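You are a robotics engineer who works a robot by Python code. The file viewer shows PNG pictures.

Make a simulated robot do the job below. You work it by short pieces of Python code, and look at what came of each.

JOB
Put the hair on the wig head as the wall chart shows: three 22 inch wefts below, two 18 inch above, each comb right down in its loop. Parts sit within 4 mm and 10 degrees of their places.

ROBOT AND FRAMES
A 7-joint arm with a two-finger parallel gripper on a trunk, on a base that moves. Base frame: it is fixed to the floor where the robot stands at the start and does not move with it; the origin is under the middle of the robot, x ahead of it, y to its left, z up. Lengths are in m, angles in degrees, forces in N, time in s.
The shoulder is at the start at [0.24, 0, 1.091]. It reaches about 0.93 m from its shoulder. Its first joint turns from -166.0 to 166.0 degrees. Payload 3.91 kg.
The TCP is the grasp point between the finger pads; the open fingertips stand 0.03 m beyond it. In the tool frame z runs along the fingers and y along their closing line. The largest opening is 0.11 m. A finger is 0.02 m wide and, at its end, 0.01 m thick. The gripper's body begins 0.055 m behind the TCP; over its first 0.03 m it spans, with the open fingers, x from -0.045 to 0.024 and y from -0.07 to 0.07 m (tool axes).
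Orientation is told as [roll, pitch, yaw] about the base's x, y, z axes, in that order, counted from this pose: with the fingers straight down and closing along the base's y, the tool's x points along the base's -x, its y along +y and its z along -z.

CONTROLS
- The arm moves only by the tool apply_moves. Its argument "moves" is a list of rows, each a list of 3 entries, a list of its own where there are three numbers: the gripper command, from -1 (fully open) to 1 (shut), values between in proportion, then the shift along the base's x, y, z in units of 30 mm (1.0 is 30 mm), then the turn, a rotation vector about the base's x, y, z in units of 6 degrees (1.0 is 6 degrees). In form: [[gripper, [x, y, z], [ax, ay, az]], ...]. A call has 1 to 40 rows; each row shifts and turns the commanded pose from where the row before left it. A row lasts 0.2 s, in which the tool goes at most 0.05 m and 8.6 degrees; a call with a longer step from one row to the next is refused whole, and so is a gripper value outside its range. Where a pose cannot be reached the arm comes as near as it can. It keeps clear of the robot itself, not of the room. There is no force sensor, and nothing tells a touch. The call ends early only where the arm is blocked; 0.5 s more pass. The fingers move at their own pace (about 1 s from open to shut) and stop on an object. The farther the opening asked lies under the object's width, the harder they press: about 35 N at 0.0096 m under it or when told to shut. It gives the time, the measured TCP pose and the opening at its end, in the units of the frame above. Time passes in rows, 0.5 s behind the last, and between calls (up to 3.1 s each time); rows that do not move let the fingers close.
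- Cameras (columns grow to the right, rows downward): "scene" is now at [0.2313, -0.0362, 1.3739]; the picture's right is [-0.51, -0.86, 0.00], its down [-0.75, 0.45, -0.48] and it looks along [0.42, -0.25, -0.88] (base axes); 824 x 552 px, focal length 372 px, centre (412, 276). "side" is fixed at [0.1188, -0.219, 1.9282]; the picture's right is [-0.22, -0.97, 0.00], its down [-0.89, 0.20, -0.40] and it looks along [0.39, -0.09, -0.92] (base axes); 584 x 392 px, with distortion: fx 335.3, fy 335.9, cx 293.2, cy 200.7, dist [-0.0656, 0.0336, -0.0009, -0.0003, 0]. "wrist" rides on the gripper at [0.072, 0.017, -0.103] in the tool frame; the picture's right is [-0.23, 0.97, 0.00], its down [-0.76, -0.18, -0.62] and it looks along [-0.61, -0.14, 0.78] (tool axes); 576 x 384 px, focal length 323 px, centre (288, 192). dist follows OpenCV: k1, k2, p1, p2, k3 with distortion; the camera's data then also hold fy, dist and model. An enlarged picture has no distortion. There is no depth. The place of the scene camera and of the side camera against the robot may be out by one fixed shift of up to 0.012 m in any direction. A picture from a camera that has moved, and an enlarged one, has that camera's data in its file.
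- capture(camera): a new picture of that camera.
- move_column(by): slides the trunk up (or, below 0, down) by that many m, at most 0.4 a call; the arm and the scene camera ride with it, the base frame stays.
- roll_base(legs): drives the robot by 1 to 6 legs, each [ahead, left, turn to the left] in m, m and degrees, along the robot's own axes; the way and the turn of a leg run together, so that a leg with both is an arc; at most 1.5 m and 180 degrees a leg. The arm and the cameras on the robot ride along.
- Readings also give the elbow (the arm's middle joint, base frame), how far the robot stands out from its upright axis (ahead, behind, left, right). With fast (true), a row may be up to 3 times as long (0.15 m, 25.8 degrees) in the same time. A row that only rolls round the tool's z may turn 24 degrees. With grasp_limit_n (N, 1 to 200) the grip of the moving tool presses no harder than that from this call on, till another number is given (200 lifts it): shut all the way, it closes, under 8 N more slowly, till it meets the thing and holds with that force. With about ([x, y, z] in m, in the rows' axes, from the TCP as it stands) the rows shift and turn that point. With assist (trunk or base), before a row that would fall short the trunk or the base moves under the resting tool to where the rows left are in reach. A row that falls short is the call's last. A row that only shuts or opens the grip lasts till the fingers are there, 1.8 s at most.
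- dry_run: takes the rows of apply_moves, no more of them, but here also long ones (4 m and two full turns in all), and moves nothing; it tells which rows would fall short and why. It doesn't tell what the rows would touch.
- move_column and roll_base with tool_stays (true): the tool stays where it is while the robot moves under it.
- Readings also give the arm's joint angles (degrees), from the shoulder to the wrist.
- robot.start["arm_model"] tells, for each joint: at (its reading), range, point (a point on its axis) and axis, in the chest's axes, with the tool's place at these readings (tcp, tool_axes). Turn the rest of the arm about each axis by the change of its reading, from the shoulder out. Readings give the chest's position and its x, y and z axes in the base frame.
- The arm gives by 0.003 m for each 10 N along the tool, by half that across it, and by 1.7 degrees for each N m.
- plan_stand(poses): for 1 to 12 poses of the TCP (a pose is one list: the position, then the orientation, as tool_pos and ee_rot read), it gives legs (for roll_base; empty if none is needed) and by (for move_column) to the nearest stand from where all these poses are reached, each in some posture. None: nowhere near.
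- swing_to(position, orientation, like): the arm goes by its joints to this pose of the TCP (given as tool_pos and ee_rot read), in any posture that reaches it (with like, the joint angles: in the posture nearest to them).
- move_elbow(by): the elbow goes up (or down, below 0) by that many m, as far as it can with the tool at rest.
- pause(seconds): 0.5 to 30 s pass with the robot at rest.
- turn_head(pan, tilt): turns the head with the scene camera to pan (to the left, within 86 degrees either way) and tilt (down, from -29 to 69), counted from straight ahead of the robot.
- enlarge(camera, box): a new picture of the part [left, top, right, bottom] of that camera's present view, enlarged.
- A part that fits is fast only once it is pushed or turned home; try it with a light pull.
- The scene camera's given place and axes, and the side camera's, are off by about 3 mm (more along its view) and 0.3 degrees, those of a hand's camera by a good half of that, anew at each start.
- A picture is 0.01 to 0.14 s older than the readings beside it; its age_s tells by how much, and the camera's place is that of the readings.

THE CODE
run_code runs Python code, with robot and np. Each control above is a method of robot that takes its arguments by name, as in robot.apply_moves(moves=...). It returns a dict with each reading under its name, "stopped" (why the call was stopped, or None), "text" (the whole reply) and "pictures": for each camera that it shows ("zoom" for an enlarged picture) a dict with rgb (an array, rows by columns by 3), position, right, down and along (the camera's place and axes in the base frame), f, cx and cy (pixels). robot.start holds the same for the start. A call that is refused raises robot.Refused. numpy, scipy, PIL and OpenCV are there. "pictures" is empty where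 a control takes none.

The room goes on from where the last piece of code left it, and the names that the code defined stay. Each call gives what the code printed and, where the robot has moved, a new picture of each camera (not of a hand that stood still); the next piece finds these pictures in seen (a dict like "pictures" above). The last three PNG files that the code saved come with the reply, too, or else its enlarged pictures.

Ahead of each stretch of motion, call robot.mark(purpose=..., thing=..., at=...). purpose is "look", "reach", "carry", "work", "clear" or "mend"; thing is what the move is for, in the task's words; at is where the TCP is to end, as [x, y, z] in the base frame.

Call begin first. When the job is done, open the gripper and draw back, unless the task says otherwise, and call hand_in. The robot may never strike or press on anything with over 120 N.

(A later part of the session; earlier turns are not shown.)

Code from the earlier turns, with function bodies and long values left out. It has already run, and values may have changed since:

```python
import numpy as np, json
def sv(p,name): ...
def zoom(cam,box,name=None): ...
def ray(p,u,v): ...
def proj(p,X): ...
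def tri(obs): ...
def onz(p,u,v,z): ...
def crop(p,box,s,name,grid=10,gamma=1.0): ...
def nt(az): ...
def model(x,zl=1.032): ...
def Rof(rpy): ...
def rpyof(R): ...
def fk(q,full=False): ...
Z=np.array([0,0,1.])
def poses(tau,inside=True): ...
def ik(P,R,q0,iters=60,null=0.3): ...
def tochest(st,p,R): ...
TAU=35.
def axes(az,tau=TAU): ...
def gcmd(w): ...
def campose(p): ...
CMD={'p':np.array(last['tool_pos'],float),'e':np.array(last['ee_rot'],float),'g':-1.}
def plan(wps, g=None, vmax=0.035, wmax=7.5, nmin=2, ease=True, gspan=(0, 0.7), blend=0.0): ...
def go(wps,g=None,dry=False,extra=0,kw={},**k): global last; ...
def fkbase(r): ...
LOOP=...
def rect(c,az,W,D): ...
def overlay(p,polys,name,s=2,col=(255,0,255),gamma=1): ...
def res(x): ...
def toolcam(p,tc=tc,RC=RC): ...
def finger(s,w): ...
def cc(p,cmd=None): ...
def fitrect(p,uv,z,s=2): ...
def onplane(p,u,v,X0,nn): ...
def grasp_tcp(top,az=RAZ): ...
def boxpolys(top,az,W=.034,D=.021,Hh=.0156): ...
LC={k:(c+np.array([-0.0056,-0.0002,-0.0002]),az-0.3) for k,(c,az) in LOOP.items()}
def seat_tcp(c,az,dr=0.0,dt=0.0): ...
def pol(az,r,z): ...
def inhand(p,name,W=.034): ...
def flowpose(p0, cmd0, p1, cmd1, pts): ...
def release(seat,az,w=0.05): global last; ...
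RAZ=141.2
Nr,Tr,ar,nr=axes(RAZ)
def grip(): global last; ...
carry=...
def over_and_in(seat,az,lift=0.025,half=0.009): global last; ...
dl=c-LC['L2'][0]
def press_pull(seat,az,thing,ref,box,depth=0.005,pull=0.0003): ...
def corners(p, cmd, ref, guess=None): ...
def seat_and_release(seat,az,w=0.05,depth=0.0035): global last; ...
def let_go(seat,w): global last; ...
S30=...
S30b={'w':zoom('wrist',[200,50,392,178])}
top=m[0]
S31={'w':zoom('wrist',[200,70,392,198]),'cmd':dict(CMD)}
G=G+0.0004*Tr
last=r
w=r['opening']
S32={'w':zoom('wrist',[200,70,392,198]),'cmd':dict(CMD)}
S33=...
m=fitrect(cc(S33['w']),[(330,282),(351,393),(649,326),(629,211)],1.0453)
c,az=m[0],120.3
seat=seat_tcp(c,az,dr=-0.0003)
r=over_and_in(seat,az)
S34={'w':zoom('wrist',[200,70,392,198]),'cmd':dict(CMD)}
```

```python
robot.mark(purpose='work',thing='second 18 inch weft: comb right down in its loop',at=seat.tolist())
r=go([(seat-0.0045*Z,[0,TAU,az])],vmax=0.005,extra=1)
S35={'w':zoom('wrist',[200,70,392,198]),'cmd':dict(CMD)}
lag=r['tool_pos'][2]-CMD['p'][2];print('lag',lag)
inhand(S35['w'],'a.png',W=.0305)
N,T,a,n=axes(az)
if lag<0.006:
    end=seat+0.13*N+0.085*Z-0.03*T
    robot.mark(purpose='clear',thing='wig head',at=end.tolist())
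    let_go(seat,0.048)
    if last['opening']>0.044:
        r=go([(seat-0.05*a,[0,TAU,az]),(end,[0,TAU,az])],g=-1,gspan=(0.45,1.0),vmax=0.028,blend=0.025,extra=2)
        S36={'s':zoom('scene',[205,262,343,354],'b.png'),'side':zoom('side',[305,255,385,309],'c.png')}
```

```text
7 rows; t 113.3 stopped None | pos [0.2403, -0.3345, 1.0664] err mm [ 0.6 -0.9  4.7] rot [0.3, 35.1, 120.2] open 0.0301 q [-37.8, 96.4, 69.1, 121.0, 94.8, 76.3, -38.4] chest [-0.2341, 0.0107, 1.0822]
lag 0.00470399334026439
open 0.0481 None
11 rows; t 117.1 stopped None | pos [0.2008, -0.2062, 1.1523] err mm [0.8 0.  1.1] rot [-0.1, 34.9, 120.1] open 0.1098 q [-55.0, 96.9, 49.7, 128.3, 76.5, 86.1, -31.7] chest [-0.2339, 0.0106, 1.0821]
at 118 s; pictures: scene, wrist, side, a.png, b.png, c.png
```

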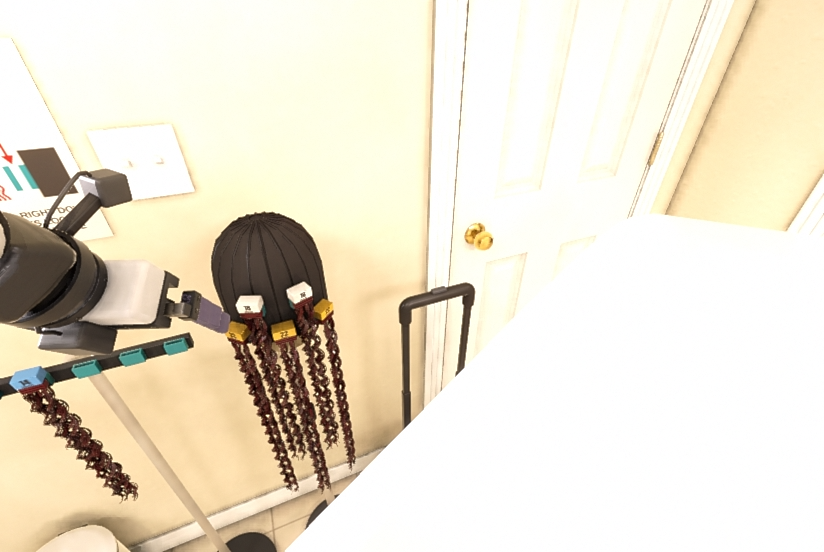

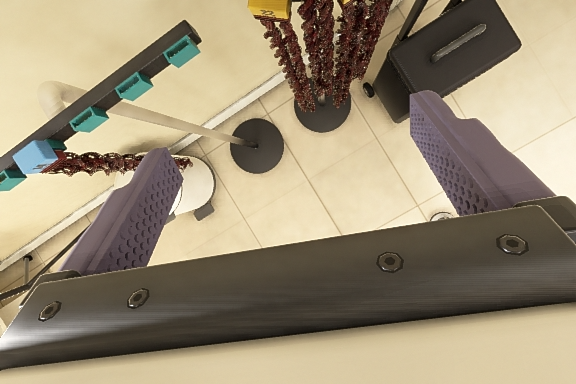

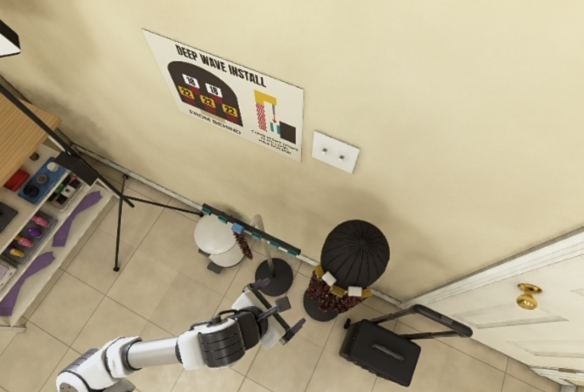

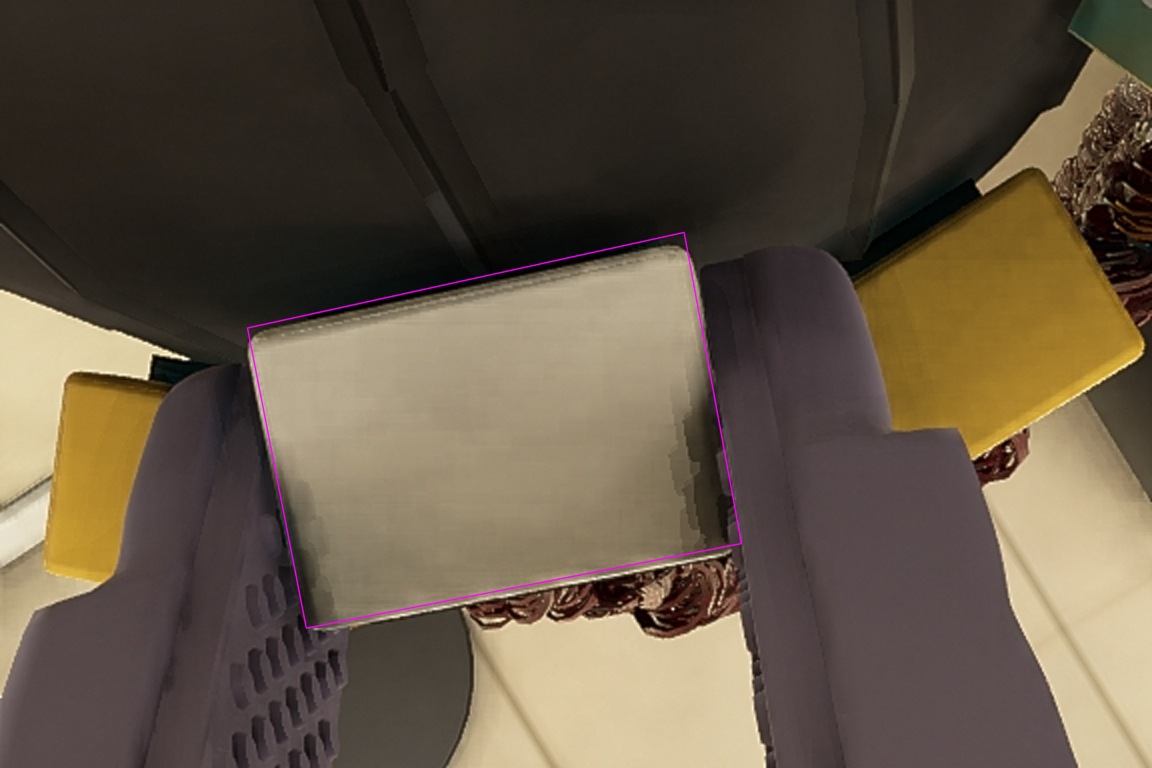

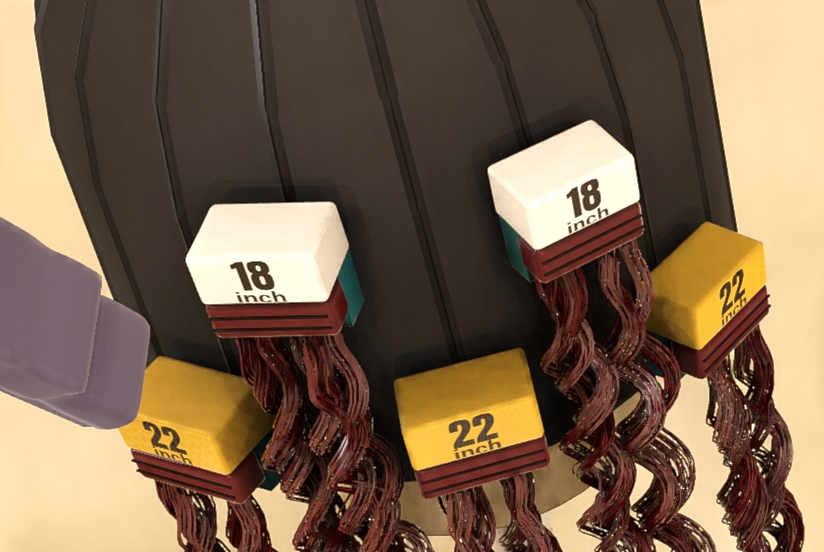

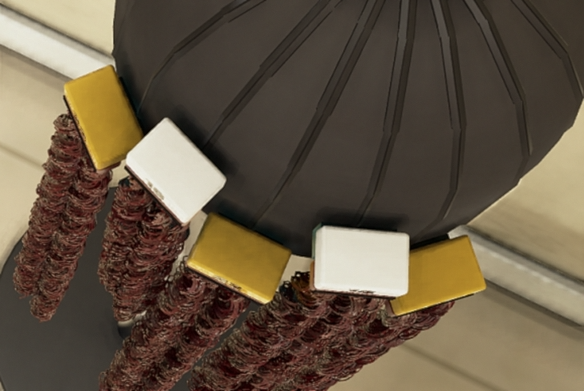

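```python
chk={'U1':(.0305,{(-1,-1):((210,203),(166,116)),(1,-1):((335,202),(228,175)),(-1,1):((186,254),(125,160)),(1,1):((319,254),(185,222))}),
'U2':(.0305,{(-1,-1):((487,168),(317,225)),(1,-1):((594,119),(409,233)),(-1,1):((524,205),(315,284)),(1,1):((634,154),(408,293))}),
'L2':(.034,{(-1,-1):((394,379),(211,212)),(1,-1):((524,348),(293,246)),(-1,1):((401,427),(189,264)),(1,1):((535,394),(269,300))}),
'L1':(.034,{(-1,-1):((160,355),(111,64)),(1,1):((217,428),(97,168))}),
'L3':(.034,{(1,-1):((712,221),(467,235)),(1,1):((762,241),(486,288))})}
polys=[]
for k,(W,cs) in chk.items():
    c,az=LOOP[k];N,T=nt(az);top=c+0.0148*Z+0.0084*N;E=[]
    for (s,rr),(u1,u2) in cs.items():
        X,e=tri([(S36['s'],*u1),(S36['side'],*u2)]);d=X-(top+s*T*W/2+rr*N*.0105);E.append([d@T,d@N,d[2]])
    E=np.array(E)*1000;print(k,'mean off (along, out, up) mm',E.mean(0).round(1),'spread',np.ptp(E,axis=0).round(1))
    polys.append(rect(top,az,W,.021))
overlay(S36['s'],polys,'a.png',s=1)
```

```text
U1 mean off (along, out, up) mm [0.7 1.2 1. ] spread [2.1 2.7 3.2]
U2 mean off (along, out, up) mm [-0.7  0.9  0.6] spread [1.9 0.9 0.6]
L2 mean off (along, out, up) mm [-0.2  1.1  1.1] spread [1.  3.6 4.8]
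L1 mean off (along, out, up) mm [0.7 1.3 1.9] spread [1.8 0.2 2.9]
L3 mean off (along, out, up) mm [-0.1  0.6  0.8] spread [1.  1.3 0.7]
at 118 s; pictures: a.png
```

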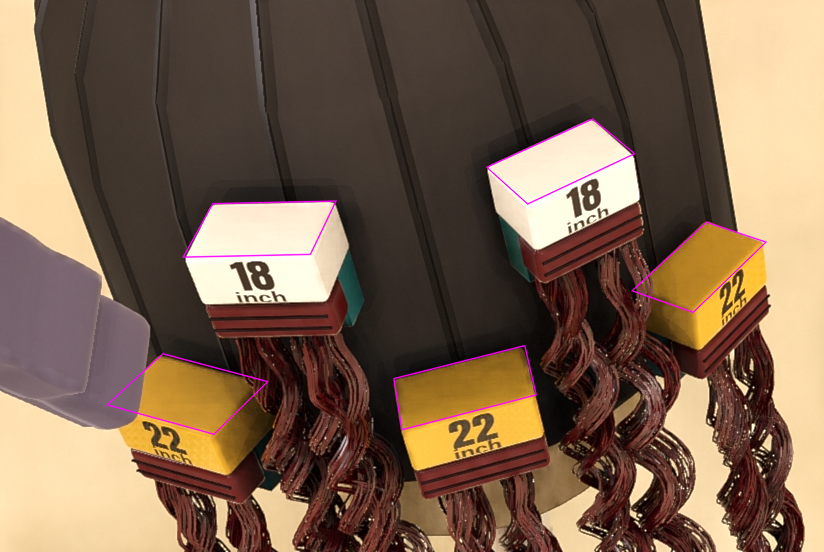

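Request:
hand_in()

```text
Handed in.
```

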